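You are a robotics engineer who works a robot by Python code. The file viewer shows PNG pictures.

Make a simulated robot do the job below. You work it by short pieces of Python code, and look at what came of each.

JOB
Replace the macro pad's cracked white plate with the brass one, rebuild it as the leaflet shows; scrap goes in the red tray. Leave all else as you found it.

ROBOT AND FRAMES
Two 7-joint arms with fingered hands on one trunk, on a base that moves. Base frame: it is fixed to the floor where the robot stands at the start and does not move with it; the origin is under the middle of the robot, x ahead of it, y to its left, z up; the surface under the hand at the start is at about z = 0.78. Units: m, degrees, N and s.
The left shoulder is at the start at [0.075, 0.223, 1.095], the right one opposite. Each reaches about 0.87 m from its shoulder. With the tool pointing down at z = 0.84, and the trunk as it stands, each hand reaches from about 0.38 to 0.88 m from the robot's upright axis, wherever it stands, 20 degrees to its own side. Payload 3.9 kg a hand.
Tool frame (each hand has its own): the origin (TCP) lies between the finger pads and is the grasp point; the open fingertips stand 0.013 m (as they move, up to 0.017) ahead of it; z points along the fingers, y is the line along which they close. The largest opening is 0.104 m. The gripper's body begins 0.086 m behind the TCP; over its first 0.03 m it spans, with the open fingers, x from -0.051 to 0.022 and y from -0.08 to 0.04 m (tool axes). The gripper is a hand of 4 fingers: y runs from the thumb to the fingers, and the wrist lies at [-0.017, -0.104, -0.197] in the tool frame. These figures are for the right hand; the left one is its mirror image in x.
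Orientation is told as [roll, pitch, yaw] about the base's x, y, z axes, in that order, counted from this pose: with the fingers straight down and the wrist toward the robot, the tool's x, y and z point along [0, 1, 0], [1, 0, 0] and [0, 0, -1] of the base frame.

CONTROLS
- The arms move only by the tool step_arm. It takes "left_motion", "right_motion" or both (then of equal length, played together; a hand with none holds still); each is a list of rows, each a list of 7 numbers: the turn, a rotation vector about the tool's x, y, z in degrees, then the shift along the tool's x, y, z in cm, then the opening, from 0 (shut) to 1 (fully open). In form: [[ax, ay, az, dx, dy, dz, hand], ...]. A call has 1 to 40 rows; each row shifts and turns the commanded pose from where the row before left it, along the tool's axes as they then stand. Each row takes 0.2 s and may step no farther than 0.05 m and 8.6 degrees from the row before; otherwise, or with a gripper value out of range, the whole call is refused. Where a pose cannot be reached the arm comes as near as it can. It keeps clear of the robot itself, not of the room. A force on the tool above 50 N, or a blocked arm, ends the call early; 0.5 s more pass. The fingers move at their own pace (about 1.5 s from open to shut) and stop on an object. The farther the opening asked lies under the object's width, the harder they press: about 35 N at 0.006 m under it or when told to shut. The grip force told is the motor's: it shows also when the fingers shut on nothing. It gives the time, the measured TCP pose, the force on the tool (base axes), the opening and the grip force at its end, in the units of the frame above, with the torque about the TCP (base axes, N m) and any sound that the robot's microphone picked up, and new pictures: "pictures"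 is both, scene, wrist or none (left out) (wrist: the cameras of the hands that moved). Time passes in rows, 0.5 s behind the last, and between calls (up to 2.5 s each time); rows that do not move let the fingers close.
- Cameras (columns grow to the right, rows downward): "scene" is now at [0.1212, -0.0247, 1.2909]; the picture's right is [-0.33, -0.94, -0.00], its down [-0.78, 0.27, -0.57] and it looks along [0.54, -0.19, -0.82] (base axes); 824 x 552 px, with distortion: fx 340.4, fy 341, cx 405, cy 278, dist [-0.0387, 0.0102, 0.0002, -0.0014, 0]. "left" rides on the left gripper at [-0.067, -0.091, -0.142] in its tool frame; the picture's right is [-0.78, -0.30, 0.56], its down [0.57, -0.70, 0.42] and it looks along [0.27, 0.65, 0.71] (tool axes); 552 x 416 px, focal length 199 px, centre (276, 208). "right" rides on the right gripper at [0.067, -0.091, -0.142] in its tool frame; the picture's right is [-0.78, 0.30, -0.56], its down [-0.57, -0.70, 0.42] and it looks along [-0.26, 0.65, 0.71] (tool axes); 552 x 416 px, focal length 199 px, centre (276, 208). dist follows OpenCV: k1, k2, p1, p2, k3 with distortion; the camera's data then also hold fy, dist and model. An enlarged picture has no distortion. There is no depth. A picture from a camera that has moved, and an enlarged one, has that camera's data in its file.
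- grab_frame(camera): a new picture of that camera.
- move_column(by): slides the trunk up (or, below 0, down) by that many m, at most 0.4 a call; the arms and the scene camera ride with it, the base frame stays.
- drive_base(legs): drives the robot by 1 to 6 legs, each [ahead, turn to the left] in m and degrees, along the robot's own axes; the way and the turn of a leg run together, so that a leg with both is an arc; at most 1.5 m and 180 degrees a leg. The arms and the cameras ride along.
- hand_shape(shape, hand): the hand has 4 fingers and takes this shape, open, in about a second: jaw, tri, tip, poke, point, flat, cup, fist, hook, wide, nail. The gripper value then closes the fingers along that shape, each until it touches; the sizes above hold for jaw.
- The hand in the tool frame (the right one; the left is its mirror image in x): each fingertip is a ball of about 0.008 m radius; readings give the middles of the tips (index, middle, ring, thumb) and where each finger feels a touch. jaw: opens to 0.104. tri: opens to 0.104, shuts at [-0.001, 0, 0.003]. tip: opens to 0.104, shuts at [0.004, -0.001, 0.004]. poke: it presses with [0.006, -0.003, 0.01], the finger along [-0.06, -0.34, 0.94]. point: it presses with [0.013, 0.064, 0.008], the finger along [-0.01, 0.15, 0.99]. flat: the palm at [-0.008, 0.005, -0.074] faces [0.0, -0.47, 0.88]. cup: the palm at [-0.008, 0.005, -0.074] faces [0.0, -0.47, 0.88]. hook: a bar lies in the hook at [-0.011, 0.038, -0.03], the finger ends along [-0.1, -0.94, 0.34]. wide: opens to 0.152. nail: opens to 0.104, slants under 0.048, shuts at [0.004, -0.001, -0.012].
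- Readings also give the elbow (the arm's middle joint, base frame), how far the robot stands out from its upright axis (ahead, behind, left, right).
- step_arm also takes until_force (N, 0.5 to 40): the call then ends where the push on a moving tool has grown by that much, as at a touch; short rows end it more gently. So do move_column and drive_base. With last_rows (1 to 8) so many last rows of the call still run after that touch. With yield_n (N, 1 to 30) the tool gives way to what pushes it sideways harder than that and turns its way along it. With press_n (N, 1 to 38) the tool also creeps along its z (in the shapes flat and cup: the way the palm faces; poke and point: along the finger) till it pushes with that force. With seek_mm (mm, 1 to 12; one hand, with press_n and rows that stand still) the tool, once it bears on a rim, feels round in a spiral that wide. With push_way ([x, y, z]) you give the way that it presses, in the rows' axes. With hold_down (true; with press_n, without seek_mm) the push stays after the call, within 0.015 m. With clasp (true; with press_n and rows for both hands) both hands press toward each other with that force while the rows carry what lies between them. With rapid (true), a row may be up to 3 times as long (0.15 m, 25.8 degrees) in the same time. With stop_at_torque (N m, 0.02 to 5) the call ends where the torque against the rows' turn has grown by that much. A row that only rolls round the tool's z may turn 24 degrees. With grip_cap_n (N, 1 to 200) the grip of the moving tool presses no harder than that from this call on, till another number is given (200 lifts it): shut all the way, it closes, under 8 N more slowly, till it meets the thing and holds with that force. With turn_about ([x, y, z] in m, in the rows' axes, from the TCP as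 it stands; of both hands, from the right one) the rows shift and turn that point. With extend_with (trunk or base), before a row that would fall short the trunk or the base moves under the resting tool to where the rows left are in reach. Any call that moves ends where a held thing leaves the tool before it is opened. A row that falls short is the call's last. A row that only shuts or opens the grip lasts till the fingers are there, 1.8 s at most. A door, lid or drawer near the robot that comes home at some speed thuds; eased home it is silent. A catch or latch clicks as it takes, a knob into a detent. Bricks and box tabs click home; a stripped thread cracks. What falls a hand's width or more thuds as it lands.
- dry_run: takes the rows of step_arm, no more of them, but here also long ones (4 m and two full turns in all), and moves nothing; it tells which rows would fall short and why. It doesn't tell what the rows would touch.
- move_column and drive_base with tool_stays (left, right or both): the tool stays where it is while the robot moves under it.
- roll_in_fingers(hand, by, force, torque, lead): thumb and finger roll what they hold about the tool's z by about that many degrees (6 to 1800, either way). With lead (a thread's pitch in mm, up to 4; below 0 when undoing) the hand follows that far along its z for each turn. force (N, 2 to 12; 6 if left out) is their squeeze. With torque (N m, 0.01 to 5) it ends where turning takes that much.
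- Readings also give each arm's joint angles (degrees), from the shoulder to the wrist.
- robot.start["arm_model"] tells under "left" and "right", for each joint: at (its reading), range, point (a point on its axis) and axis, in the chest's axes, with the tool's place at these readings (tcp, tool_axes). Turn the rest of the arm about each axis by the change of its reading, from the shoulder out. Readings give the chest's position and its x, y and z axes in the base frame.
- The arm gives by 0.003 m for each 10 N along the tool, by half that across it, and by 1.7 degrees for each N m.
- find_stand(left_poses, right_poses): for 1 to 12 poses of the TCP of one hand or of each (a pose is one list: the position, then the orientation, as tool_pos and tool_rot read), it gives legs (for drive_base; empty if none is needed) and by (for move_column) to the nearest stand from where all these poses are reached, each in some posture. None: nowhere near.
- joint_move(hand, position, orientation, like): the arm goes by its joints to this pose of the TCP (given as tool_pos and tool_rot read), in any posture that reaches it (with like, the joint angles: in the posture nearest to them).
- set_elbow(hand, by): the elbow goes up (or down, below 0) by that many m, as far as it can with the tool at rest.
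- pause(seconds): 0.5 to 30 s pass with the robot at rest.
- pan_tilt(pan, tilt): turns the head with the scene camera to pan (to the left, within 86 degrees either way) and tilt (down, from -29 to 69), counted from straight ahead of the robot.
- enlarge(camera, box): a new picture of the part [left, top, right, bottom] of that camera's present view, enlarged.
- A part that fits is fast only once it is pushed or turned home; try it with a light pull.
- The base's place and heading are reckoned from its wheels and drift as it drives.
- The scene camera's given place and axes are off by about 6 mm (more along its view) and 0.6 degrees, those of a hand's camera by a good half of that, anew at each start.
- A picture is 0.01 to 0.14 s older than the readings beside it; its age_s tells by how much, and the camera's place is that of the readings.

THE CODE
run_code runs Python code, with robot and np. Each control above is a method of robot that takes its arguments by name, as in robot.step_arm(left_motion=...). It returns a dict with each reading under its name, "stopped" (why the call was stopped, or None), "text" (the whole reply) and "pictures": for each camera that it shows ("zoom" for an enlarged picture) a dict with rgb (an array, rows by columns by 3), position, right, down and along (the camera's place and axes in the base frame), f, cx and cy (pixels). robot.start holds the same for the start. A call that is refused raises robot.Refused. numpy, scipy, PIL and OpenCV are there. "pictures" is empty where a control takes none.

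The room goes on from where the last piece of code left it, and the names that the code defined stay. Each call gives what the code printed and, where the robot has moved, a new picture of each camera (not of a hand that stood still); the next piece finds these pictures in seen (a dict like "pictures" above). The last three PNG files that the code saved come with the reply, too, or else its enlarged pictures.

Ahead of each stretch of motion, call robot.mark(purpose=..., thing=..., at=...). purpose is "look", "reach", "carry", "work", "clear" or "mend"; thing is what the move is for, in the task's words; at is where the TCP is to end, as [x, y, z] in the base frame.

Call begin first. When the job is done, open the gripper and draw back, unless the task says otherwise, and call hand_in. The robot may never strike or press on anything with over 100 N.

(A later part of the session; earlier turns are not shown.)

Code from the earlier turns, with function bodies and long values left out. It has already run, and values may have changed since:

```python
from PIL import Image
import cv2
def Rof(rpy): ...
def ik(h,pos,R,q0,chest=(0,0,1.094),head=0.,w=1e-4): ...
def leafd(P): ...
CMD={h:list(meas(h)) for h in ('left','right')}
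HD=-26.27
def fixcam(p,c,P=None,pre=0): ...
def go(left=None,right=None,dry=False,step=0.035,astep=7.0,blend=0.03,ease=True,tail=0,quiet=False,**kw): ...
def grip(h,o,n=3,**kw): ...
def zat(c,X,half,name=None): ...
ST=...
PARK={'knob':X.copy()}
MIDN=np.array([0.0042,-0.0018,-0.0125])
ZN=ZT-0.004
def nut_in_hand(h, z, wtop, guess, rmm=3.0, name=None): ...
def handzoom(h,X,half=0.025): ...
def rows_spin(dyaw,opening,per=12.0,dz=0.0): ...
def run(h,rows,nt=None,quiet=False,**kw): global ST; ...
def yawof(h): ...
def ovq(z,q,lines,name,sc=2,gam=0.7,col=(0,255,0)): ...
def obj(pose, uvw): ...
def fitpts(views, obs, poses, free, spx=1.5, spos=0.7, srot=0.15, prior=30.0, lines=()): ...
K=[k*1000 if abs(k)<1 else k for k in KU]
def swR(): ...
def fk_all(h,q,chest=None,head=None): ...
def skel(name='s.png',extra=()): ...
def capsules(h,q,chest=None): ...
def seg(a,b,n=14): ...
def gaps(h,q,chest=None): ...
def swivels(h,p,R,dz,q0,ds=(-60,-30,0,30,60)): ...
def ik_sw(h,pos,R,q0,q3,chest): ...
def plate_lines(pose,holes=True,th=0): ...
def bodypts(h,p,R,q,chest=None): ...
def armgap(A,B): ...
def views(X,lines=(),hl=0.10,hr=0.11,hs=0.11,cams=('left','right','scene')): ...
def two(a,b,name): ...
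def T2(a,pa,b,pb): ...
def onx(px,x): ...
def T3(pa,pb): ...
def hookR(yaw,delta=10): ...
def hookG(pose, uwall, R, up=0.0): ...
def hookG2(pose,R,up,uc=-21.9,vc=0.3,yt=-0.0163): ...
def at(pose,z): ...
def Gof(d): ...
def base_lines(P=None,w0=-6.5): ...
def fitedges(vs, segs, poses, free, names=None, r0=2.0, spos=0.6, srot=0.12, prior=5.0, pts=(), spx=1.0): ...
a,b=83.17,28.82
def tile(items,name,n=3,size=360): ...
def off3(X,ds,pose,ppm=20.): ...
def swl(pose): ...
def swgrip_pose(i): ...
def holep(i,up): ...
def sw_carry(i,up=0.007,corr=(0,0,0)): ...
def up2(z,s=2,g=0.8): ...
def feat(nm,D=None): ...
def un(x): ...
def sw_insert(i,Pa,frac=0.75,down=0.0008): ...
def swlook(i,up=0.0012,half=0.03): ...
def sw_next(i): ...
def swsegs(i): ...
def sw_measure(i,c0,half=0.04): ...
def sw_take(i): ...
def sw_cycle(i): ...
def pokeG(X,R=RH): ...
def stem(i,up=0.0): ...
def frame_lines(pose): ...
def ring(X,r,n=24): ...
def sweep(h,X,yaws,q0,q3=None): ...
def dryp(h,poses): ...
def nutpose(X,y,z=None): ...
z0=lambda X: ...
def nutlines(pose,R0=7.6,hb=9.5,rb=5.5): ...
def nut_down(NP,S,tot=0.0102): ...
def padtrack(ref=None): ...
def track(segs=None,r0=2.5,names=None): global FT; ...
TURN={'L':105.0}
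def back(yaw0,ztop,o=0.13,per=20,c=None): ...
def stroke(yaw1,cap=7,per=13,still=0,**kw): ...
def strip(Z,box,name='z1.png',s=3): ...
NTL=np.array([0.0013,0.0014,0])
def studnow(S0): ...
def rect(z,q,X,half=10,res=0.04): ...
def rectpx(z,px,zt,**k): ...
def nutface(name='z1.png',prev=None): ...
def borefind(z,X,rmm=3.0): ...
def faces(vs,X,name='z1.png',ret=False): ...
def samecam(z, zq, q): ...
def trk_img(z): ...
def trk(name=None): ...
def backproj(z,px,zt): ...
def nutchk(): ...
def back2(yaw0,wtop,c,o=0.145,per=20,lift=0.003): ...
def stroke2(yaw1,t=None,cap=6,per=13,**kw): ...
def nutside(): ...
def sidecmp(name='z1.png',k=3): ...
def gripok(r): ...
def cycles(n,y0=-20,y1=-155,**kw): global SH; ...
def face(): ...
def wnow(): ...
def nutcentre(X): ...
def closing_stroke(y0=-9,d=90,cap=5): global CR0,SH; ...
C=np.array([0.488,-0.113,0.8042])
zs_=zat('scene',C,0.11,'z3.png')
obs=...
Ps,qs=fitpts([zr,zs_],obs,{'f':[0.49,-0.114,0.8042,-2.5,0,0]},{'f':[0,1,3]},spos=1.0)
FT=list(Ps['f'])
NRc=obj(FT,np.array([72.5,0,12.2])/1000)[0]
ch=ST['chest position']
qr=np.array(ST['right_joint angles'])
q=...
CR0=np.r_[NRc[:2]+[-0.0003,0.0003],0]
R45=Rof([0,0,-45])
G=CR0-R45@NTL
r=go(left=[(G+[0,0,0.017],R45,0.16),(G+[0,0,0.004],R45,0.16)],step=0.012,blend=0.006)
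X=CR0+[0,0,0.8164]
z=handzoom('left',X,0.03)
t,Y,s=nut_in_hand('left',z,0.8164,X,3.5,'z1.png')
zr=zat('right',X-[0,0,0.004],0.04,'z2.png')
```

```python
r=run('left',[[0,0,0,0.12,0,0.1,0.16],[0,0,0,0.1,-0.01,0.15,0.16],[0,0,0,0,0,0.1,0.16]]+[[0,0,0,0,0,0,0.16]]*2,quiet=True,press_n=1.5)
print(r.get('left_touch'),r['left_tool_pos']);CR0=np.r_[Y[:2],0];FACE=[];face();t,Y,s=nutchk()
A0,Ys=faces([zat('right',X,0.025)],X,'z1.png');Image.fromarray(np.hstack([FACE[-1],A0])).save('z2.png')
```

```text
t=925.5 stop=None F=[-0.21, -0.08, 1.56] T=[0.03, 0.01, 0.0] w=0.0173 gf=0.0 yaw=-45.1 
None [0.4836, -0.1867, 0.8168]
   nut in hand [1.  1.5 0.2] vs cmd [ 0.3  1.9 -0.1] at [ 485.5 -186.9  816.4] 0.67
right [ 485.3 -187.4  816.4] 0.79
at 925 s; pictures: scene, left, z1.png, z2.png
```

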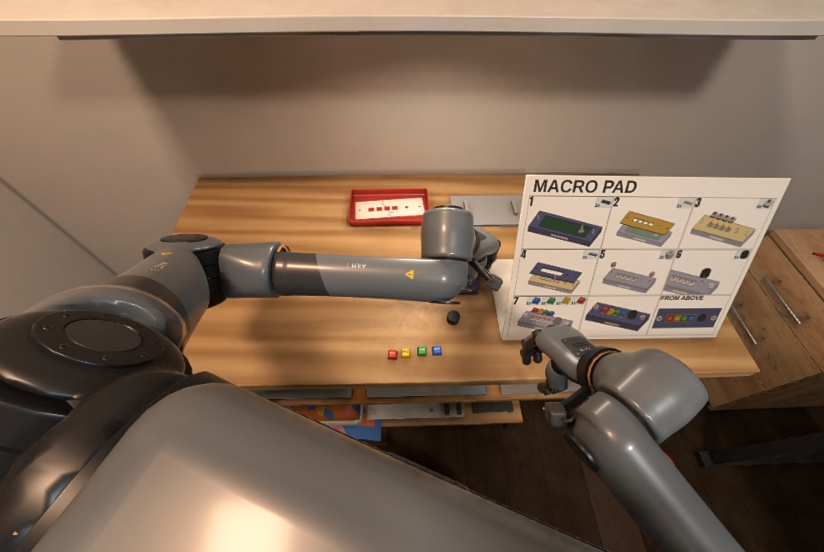

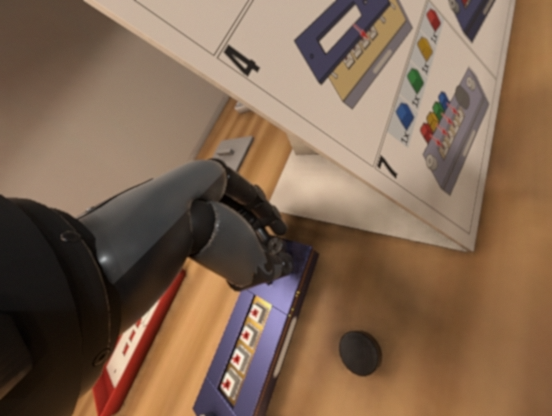

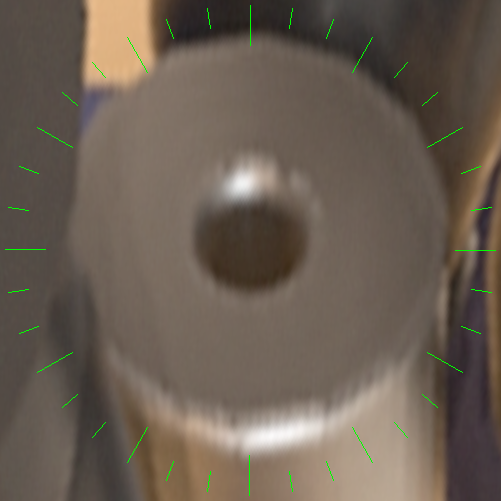

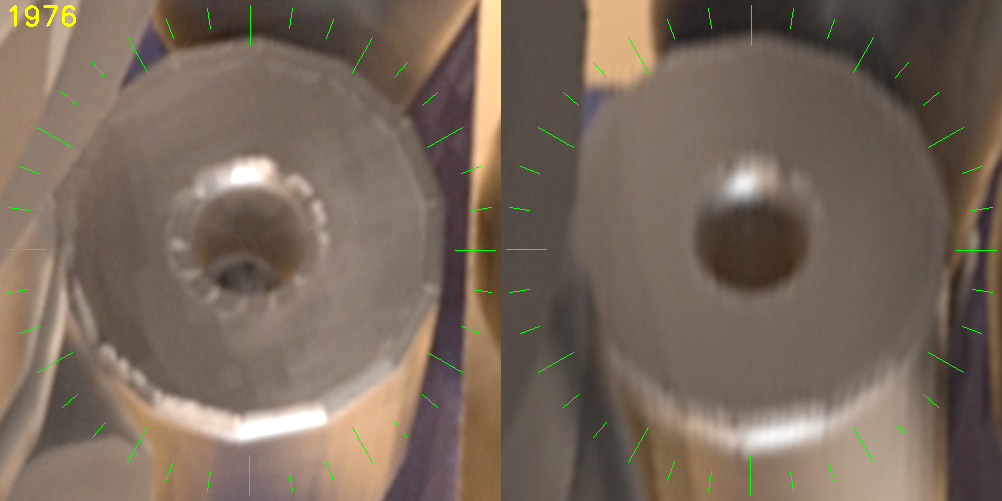

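```python
robot.mark(purpose='work',thing='second thumb nut',at=CMD['left'][0].tolist())
y0=yawof('left');o=0.055
r=run('left',[[0,0,0,0,0,0,o]]*2+rows_spin(-38.6,o,7)+[[0,0,0,0,0,0,o]],NTL,quiet=True,grip_cap_n=7,stop_at_torque=0.08);d=y0-yawof('left');TURN['R']+=d
print(d,r.get('left_touch'),r['left_tool_pos'],r['left_fingertips'])
if gripok(r):
    r=run('left',[[0,0,0,0,0,0,0.14]]*2,quiet=True);print(r.get('left_touch'),r['left_fingertips'])
    A1,Y=nutcentre(CR0+[0,0,0.8164]);face()
    Image.fromarray(np.hstack(FACE[-2:]+[A1])).save('z2.png')
else: vs=views(X,[],0.04,0.04,0.04)
```

```text
t=928.0 stop=None F=[-0.8, 10.5, 15.9] T=[0.28, -0.01, 0.13] w=0.0033 gf=0.7 yaw=-83.1 
38.56790272876661 None [0.4847, -0.1847, 0.8183] [[-0.0088, 0.0091, 0.0031], [0.0111, 0.0075, 0.0045], [0.0306, -0.0055, -0.0583], [-0.0013, -0.0108, 0.0028]]
at 928 s; pictures: scene, left, z1.png, z2.png, z3.png
```

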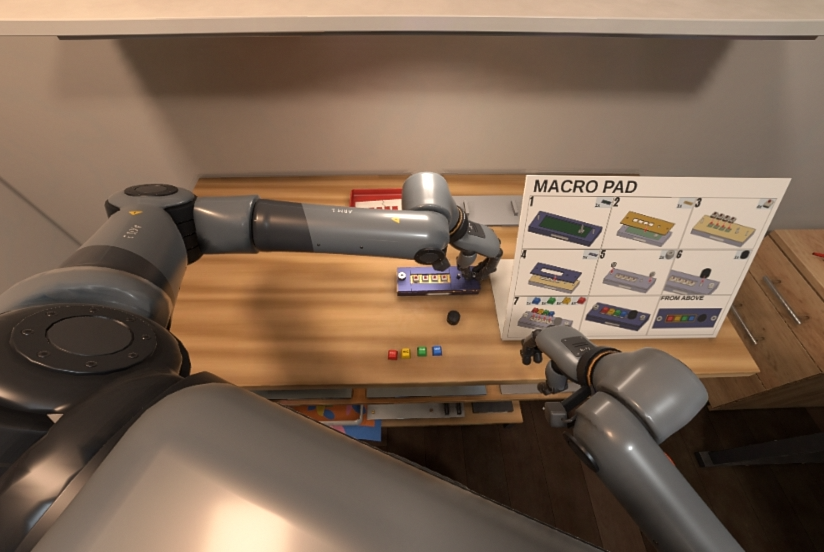

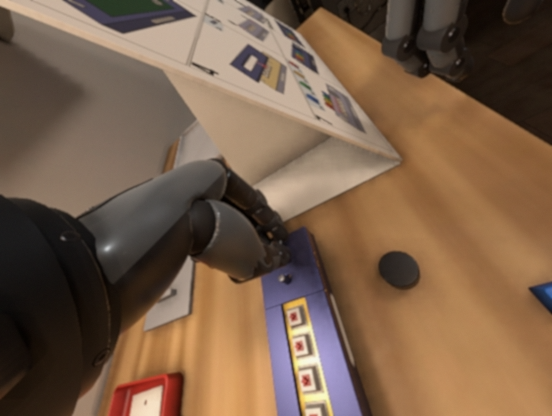

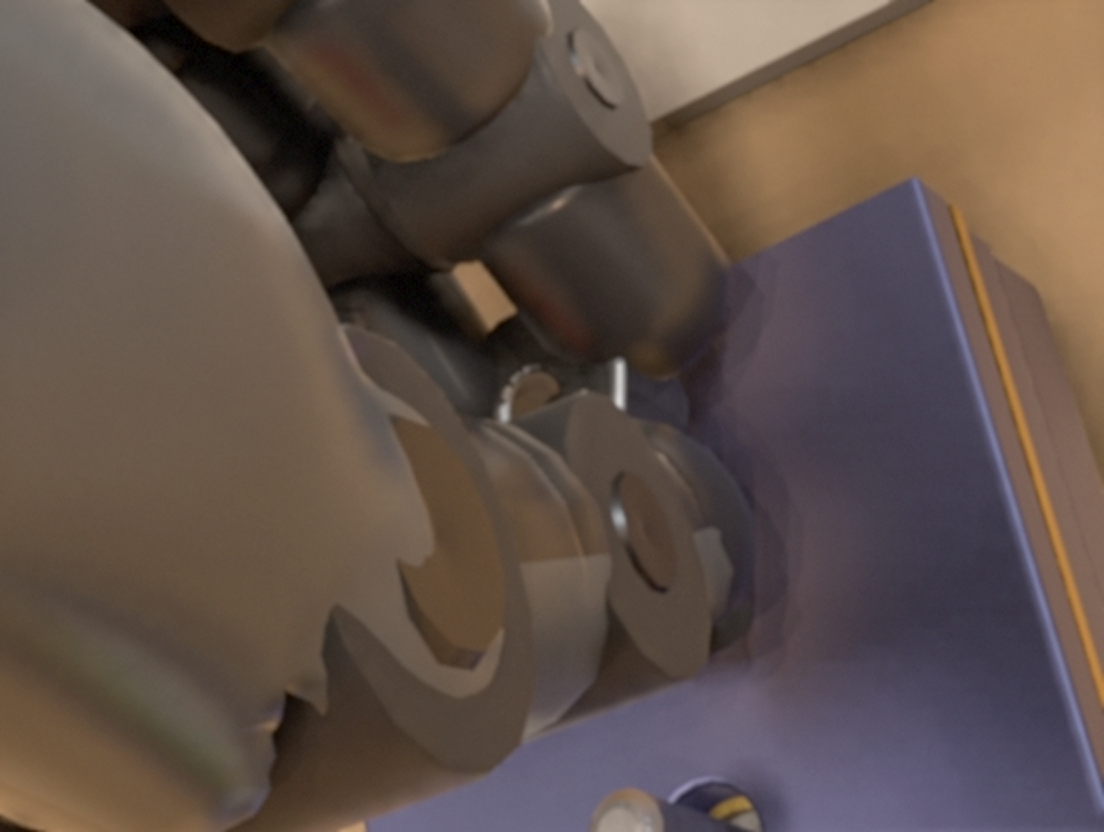

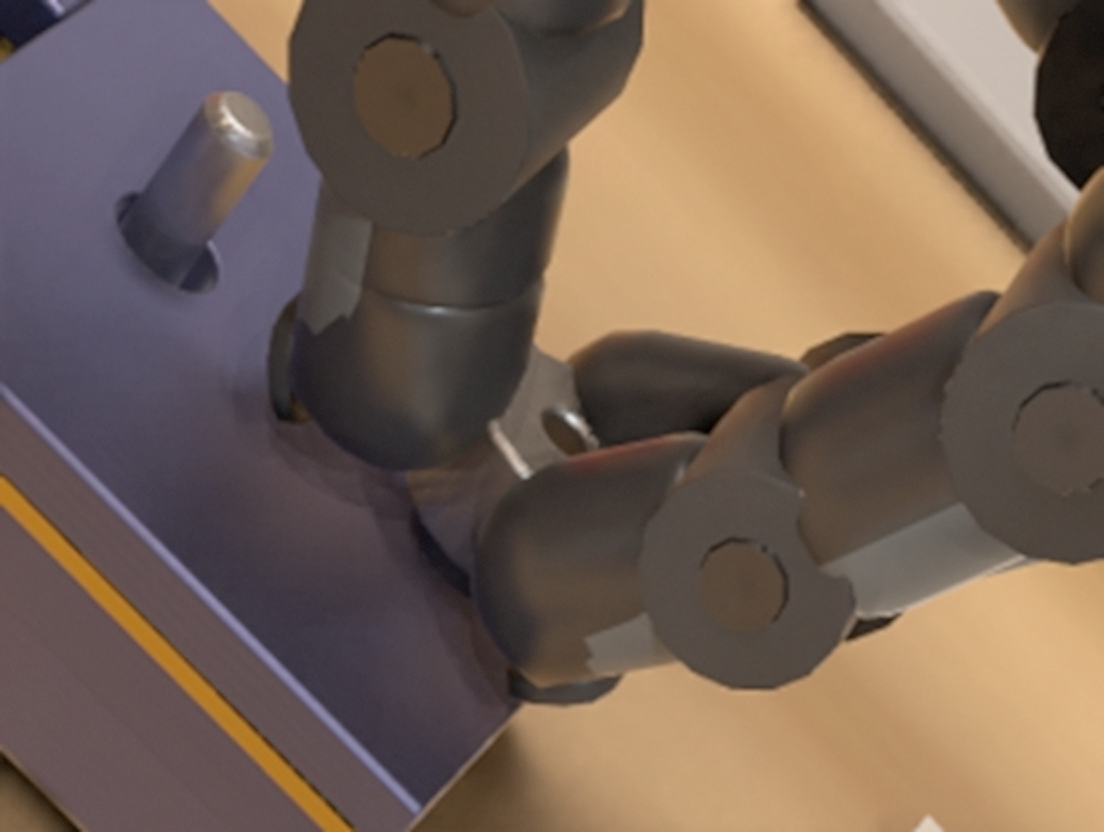

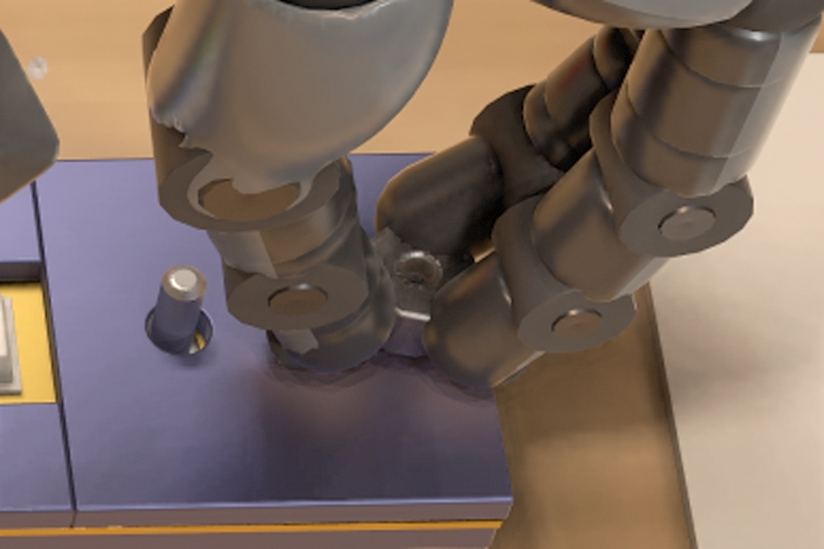

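```python
r=run('left',[[0,0,0,0,0,-0.25,0.14]]+[[0,0,0,0,0,0,0.14]]*2,quiet=True);print(r.get('left_touch'),r['left_fingertips'],r['left_tool_pos'])
A1,Y=nutcentre(CR0+[0,0,0.8164]);CR0=np.r_[Y[:2]+[0.0002,0.0006],0];face()
Image.fromarray(np.hstack(FACE[-2:]+[A1])).save('z2.png')
zs_=zat('scene',C,0.11,'z3.png')
```

```text
t=928.8 stop=None F=[0.0, 0.64, -0.14] T=[0.01, 0.0, 0.01] w=0.0141 gf=0.1 yaw=-83.8 
None [[-0.0073, 0.0146, 0.0043], [0.0115, 0.0151, 0.0048], [0.0297, -0.006, -0.054], [-0.0003, -0.0165, 0.0026]] [0.4842, -0.1864, 0.8181]
scene [ 485.8 -188.2  816.4] 0.58
at 929 s; pictures: scene, left, z1.png, z2.png, z3.png
```

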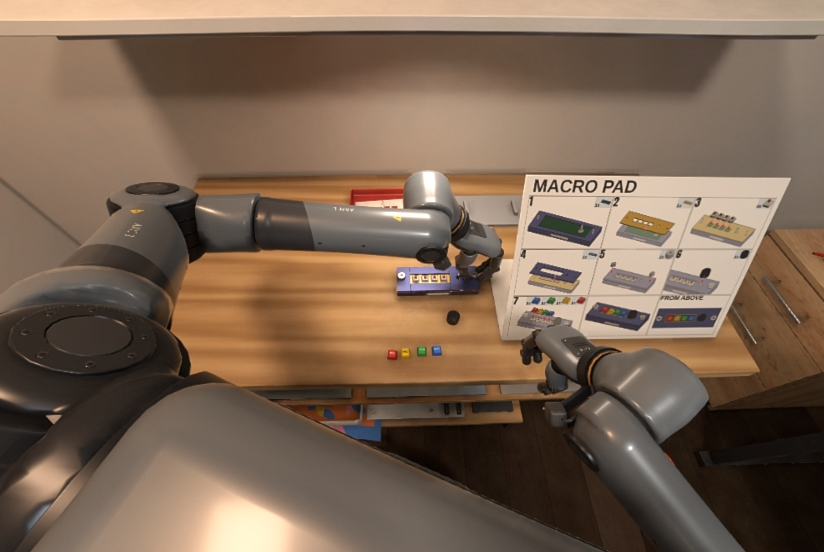

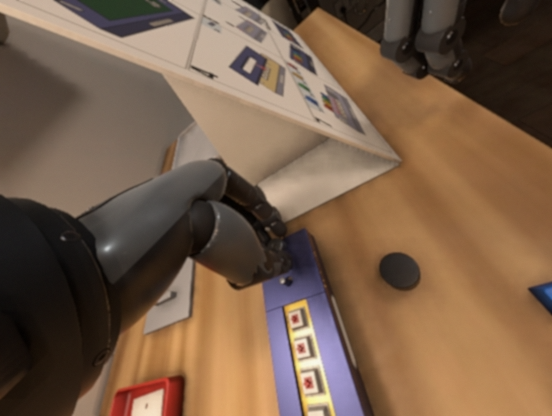

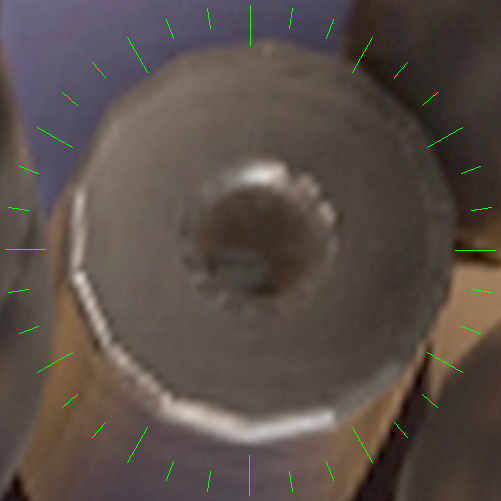

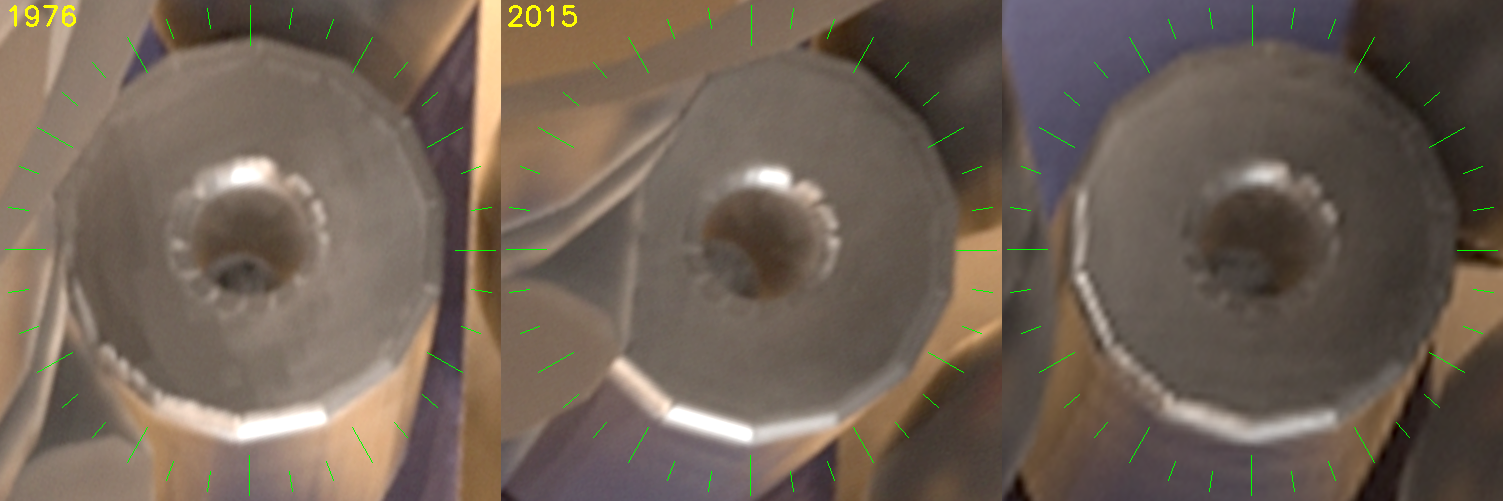

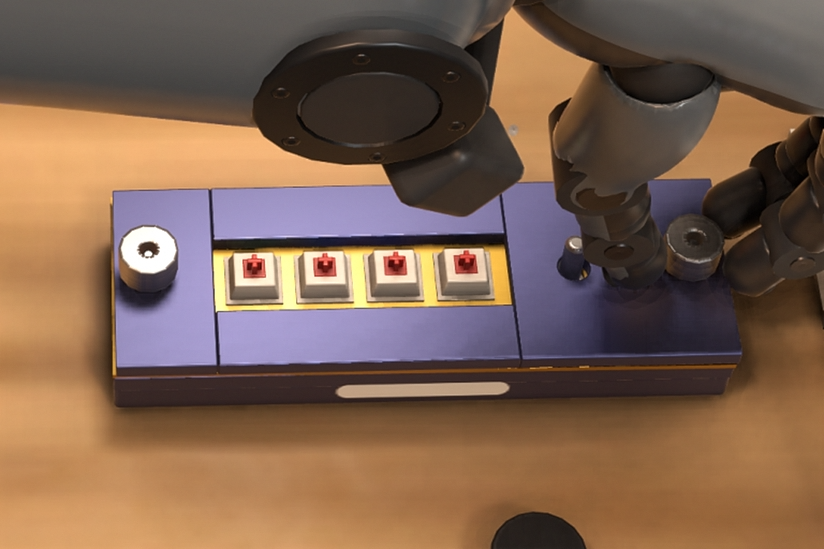

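```python
t,Y,s=nutchk();e=np.clip((np.array(t[:2])-NTL[:2])*100,-.2,.2)
y0=yawof('left');o=0.04
rows=([[0,0,0,float(e[0]),float(e[1]),0,0.14]] if np.linalg.norm(e)>0.07 else [])+[[0,0,0,0,0,0,o]]+[[0,0,a_,0,0,0,o] for a_ in (4,7,4)]
r=run('left',rows,NTL,quiet=True,grip_cap_n=7,yield_n=2.5);d=y0-yawof('left');TURN['R']+=d
print(d,r.get('left_touch'),r['left_tool_pos'],r['left_fingertips'])
if r['left_gripper_width']>0.002:
    r=run('left',[[0,0,0,0,0,0,0.14]]*2,quiet=True);print(r.get('left_touch'),r['left_fingertips'])
    Ap=A1;A1,Y=nutcentre(CR0+[0,0,0.8164]);CR0=np.r_[Y[:2]+[0.0002,0.0006],0];face()
    Image.fromarray(np.hstack([Ap,FACE[-1],A1])).save('z2.png')
```

```text
nut in hand [2.1 1.9 2. ] vs cmd [1.8 2.5 2.5] at [ 486.6 -187.2  816.4] 0.57
t=930.6 stop=None F=[0.4, 0.3, -0.2] T=[-0.02, 0.0, 0.03] w=0.0099 gf=4.8 yaw=-98.5 
15.003052157263966 [[-0.0044, 0.0075, 0.0036], [0.0068, 0.0077, 0.0029], None, [0.0, -0.0042, 0.0017]] [0.485, -0.1857, 0.8178] [[-0.008, 0.0119, 0.004], [0.0112, 0.0113, 0.003], [0.0297, -0.006, -0.0619], [0.0008, -0.0122, 0.003]]
t=931.9 stop=None F=[0.18, -0.09, -0.09] T=[-0.01, 0.01, 0.05] w=0.0149 gf=0.1 yaw=-98.5 
None [[-0.0082, 0.0141, 0.0039], [0.011, 0.0141, 0.0033], [0.0304, -0.0066, -0.0593], [-0.0005, -0.0147, 0.0016]]
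scene [ 485.9 -188.6  816.4] 0.58
at 932 s; pictures: scene, left, z1.png, z2.png
```

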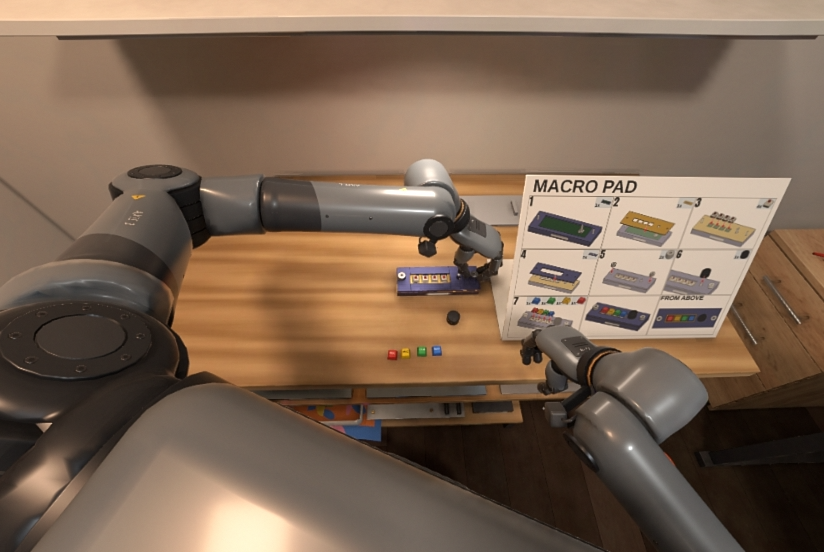

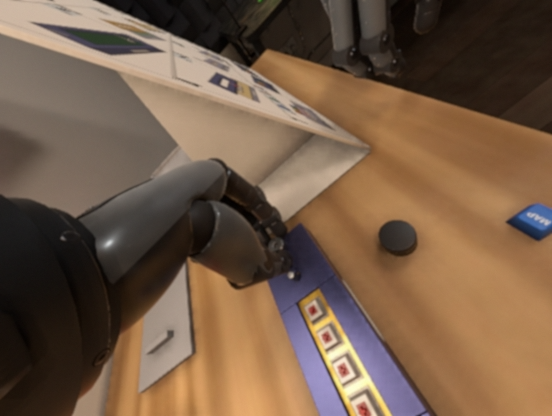

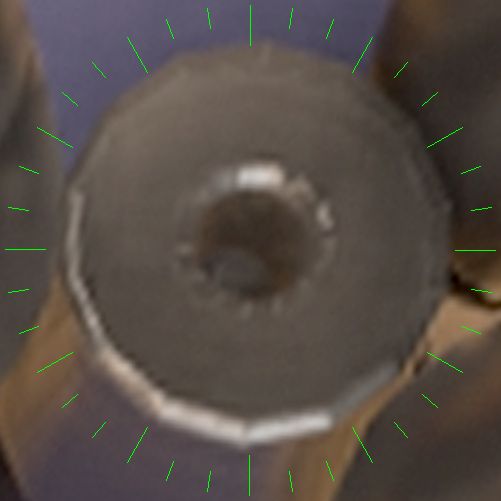

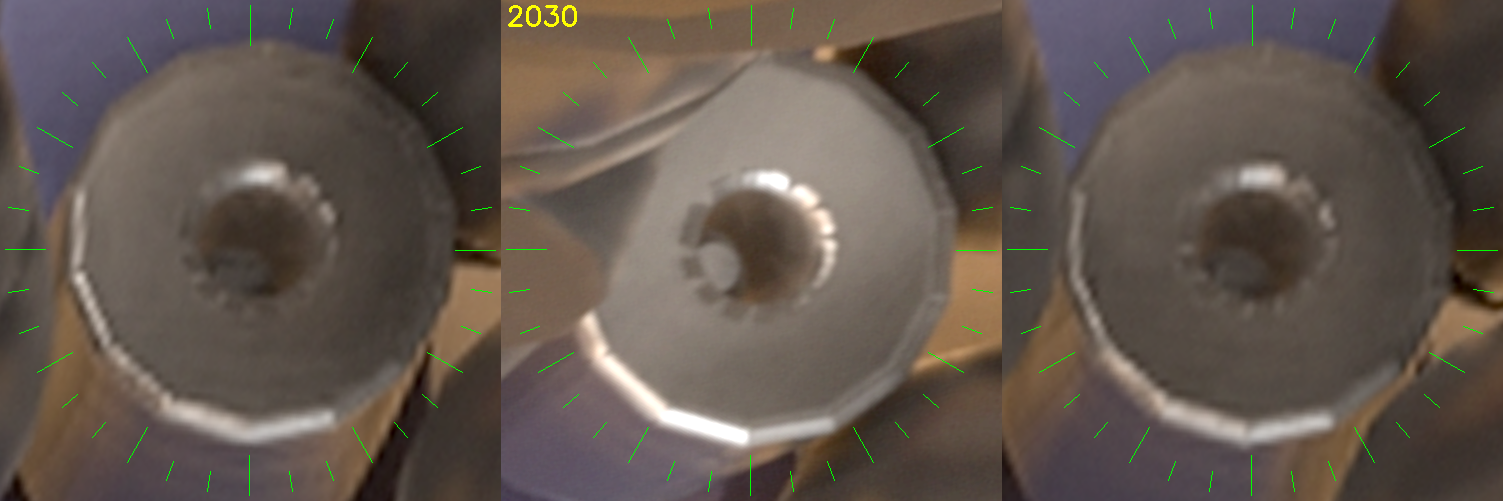

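```python
def knoblines(pose,R0=12.2,H=16.5):
    t=np.linspace(0,2*np.pi,41);c=lambda r,w:obj(pose,np.c_[r*np.cos(t),r*np.sin(t),0*t+w]/1000)
    return [c(R0,0),c(R0,-H)]
KP=[0.4058,-0.1369,0.7965,0,0,0]
vk=[zat(c,np.array(KP[:3])-[0,0,0.008],0.028) for c in ('left','right','scene')]
ims=[]
for z in vk:
    ovq(z,fixcam(z,z['cam']),knoblines(KP),'t.png',sc=1,gam=0.55);im=np.array(Image.open('t.png'));ims.append(cv2.resize(im,(int(im.shape[1]*416/im.shape[0]),416)))
Image.fromarray(np.hstack(ims)).save('z1.png')
z=robot.enlarge(camera='scene',box=[500,240,760,345])['pictures']['zoom'];Image.fromarray(z['rgb']).save('z2.png')
z=robot.enlarge(camera='scene',box=[650,250,740,305])['pictures']['zoom'];Image.fromarray(z['rgb']).save('z3.png')
```

```text
at 932 s; pictures: z1.png, z2.png, z3.png
```

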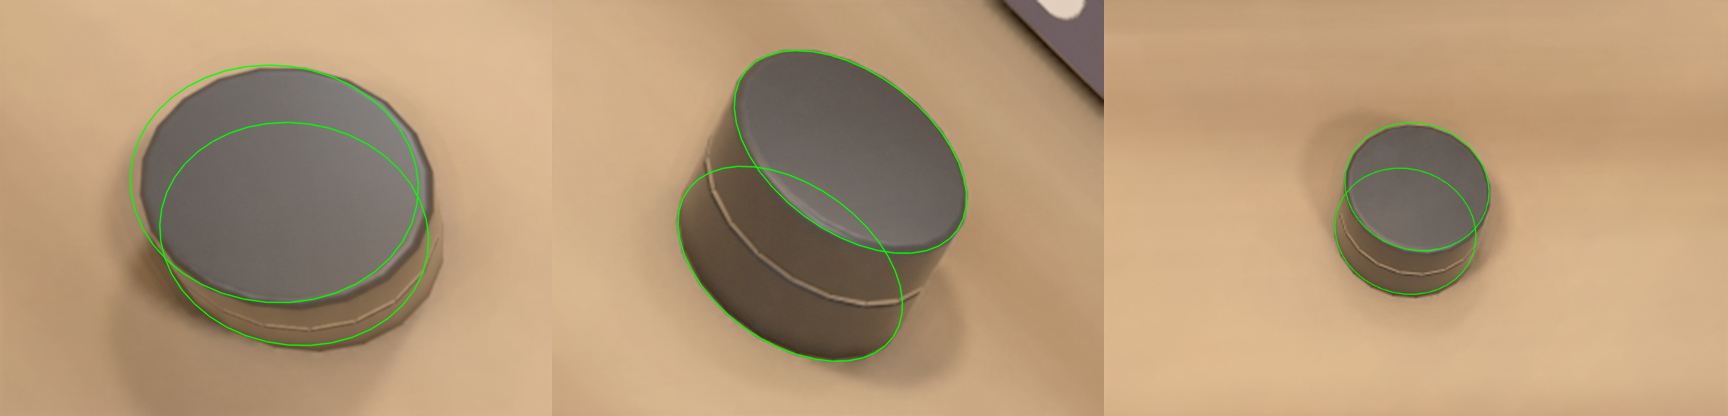

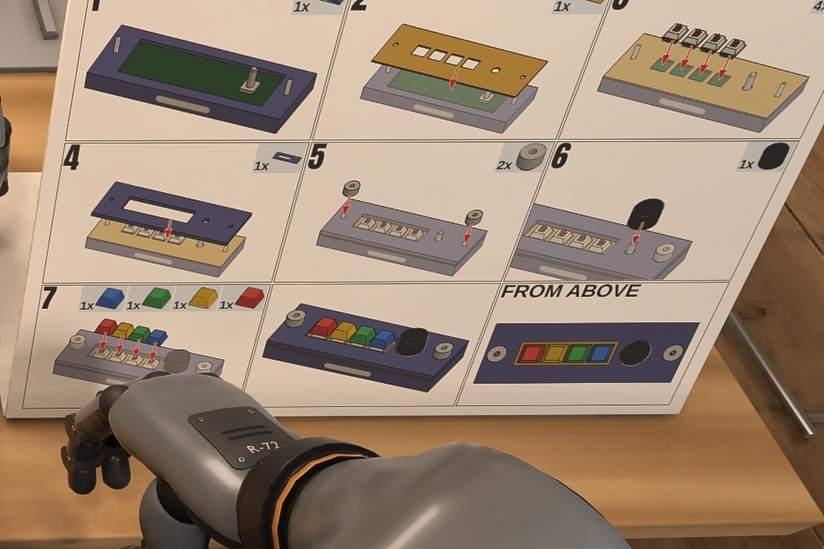

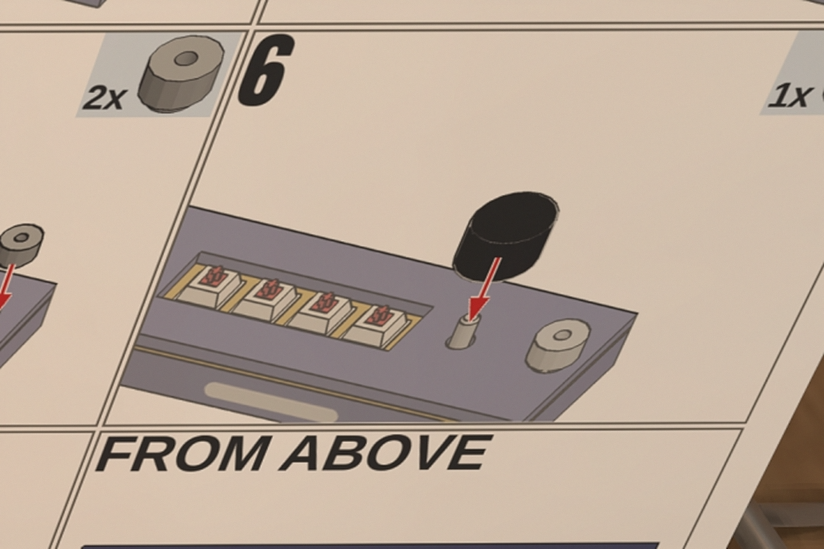

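```python
NTK=np.array([0.0015,0.0009,0]);p,R=CMD['left']
Rk=Rof([0,0,-65]);Gk=np.array(KP[:3])-Rk@NTK;Gk[2]=0.7948
q=np.array(ST['left_joint angles']);ch=ST['chest position']
SHF=obj(FT,np.array([41.0,0,11.1])/1000)[0]+[0,-0.001,0]
Rs=Rof([0,0,-28]);Gs=SHF-Rs@NTK;Gs[2]=0.8328
for G,R_ in ((Gk,Rk),(Gs,Rs)):
    q,e=ik('left',G,R_,q,ch,HD);B=bodypts('left',G,R_,q);print(round(e,4),min((round(leafd(x)-r_,3),k) for x,r_,k in B),armgap(B,Br))
print(dryp('left',[(p+[0,0,0.02],R),(Gk+[0,0,0.04],Rk),(Gk,Rk),(Gk+[0,0,0.045],Rk),(Gs,Rs)]))
robot.mark(purpose='reach',thing='knob',at=Gk.tolist())
r=go(left=[(p+[0,0,0.02],R,0.14),(Gk+[0.01,0,0.043],Rk,0.3),(Gk+[0,0,0.02],Rk,0.3),(Gk,Rk,0.3)],step=0.02,blend=0.012)
vs=views(np.array(KP[:3]),knoblines(KP),0.05,0.05,0.05)
```

```text
0.0001 (np.float64(0.038), 'idx') (0.078, 'idx', 'idx')
0.0 (np.float64(0.062), 'palm') (0.07, 'cam', 'palm')
every row is in reach
t=934.4 stopped=None
 left: pos [0.4026, -0.1363, 0.796] rot [0.0, 0.1, -65.2] F [0.2, 0.3, 0.3] T [0.03, 0.0, 0.0] w 0.0325 gf 0.1 tips [-0.0096, 0.0233, 0.004] [-0.0001, -0.0242, 0.0014]
  left cmd-aim [ 0.  -0.4  0.4] cam-cmd [-1.2 -0.3  1.4] read-cmd [-1.5  0.8  0.8] rot cam-cmd [ 0.2   0.01 -0.21]
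at 934 s; pictures: scene, left, z1.png, z2.png, z3.png
```

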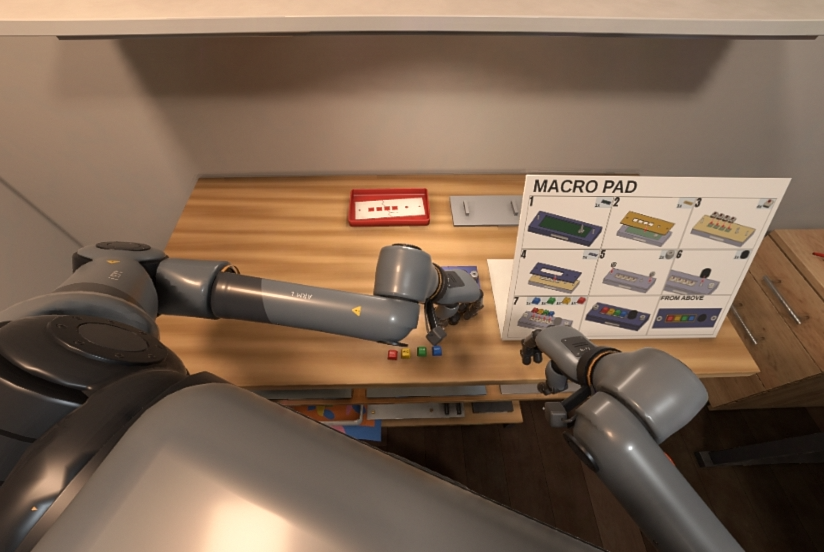

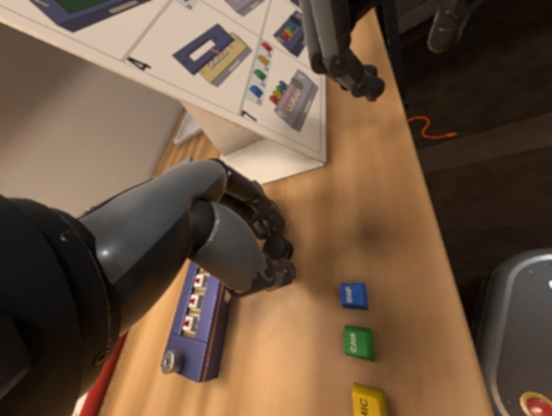

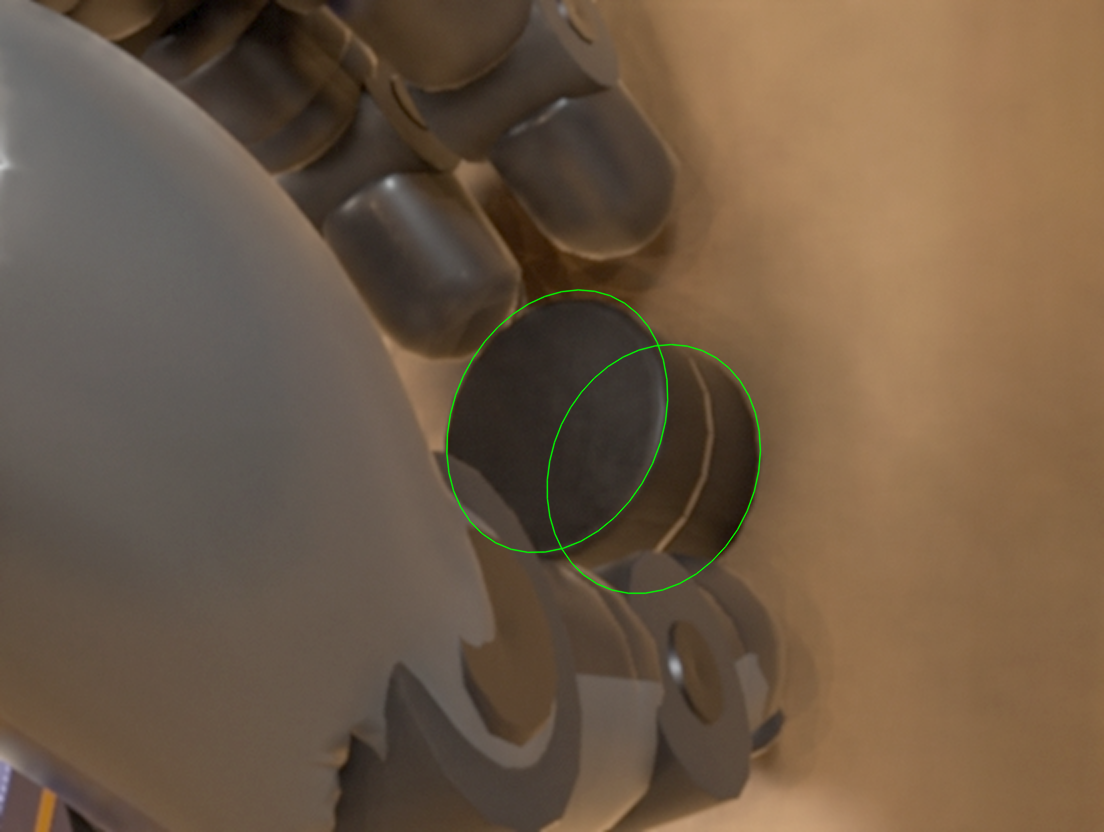

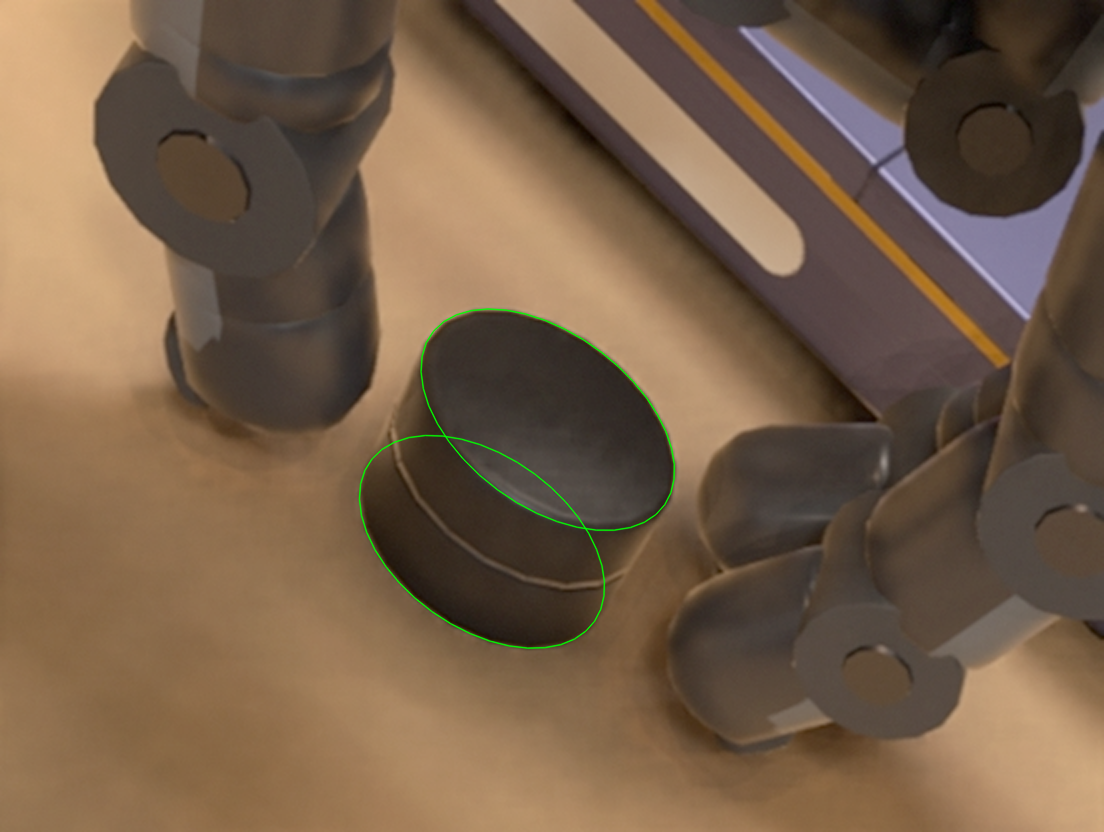

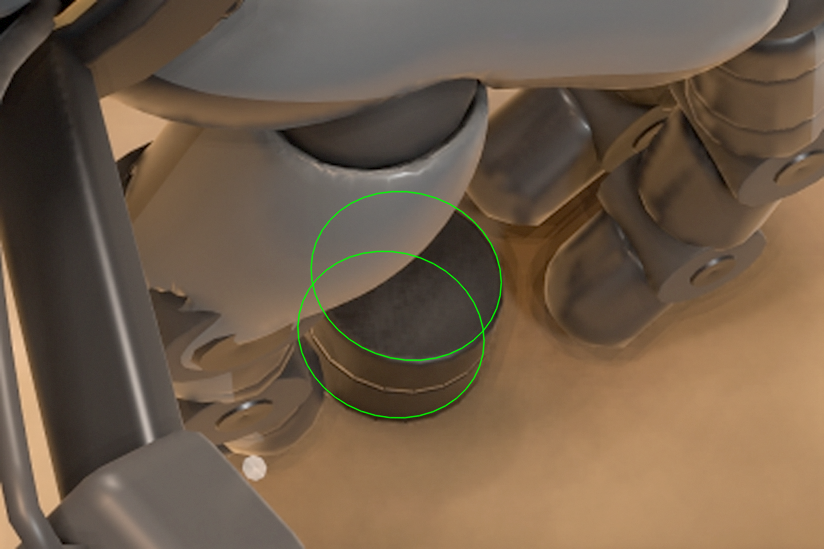

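```python
r=grip('left',0.05,3,grip_cap_n=7)
if 0.012<r['left_gripper_width']<0.024 and all(r['left_touch'][i] is not None for i in (0,1,3)):
    p,R=CMD['left']
    robot.mark(purpose='carry',thing='knob',at=Gs.tolist())
    r=go(left=[(p+[0,0,0.012],R,0.05),(p+[0.012,-0.002,0.045],R,0.05),(Gs+[0,0,0.009],Rs,0.05),(Gs+[0,0,0.001],Rs,0.05)],step=0.016,blend=0.012)
    KH=list(SHF+[0,0,0.020])+[0,0,0]
    vs=views(SHF+[0,0,0.006],knoblines(KH)+frame_lines(FT),0.05,0.05,0.05,cams=('left','right'))
```

```text
t=935.9 stopped=None
 left: pos [0.403, -0.1362, 0.7961] rot [0.0, 0.1, -65.2] F [0.6, -0.2, 0.5] T [0.01, 0.02, -0.03] w 0.0207 gf 6.8 tips [-0.0081, 0.016, 0.0027] [0.0005, -0.0175, 0.0022]
 extra {'left_mean force': [-0.15, 0.01, 0.28], 'left_touch': [[-0.0045, 0.0114, 0.0038], [0.0084, 0.0131, 0.0031], None, [0.0008, -0.0113, 0.0016]], 'right_mean force': [-0.01, -0.12, 0.25]}
t=938.6 stopped=None
 left: pos [0.4866, -0.158, 0.8341] rot [0.1, 0.1, -28.1] F [0.5, 0.1, -0.6] T [0.02, 0.02, 0.02] w 0.0203 gf 7.5 tips [-0.0081, 0.016, 0.0027] [0.0013, -0.0174, 0.0022]
 extra {'left_touch': [[-0.0052, 0.0107, 0.0026], [0.009, 0.0114, 0.0031], None, [0.0006, -0.0112, 0.0021]]}
  left cmd-aim [-0.2  0.4 -0.1] cam-cmd [-0.1 -0.3 -0.8] read-cmd [ 0.6 -0.7  0.4] rot cam-cmd [-0.03  0.07 -0.1 ]
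at 939 s; pictures: scene, left, z1.png, z2.png
```

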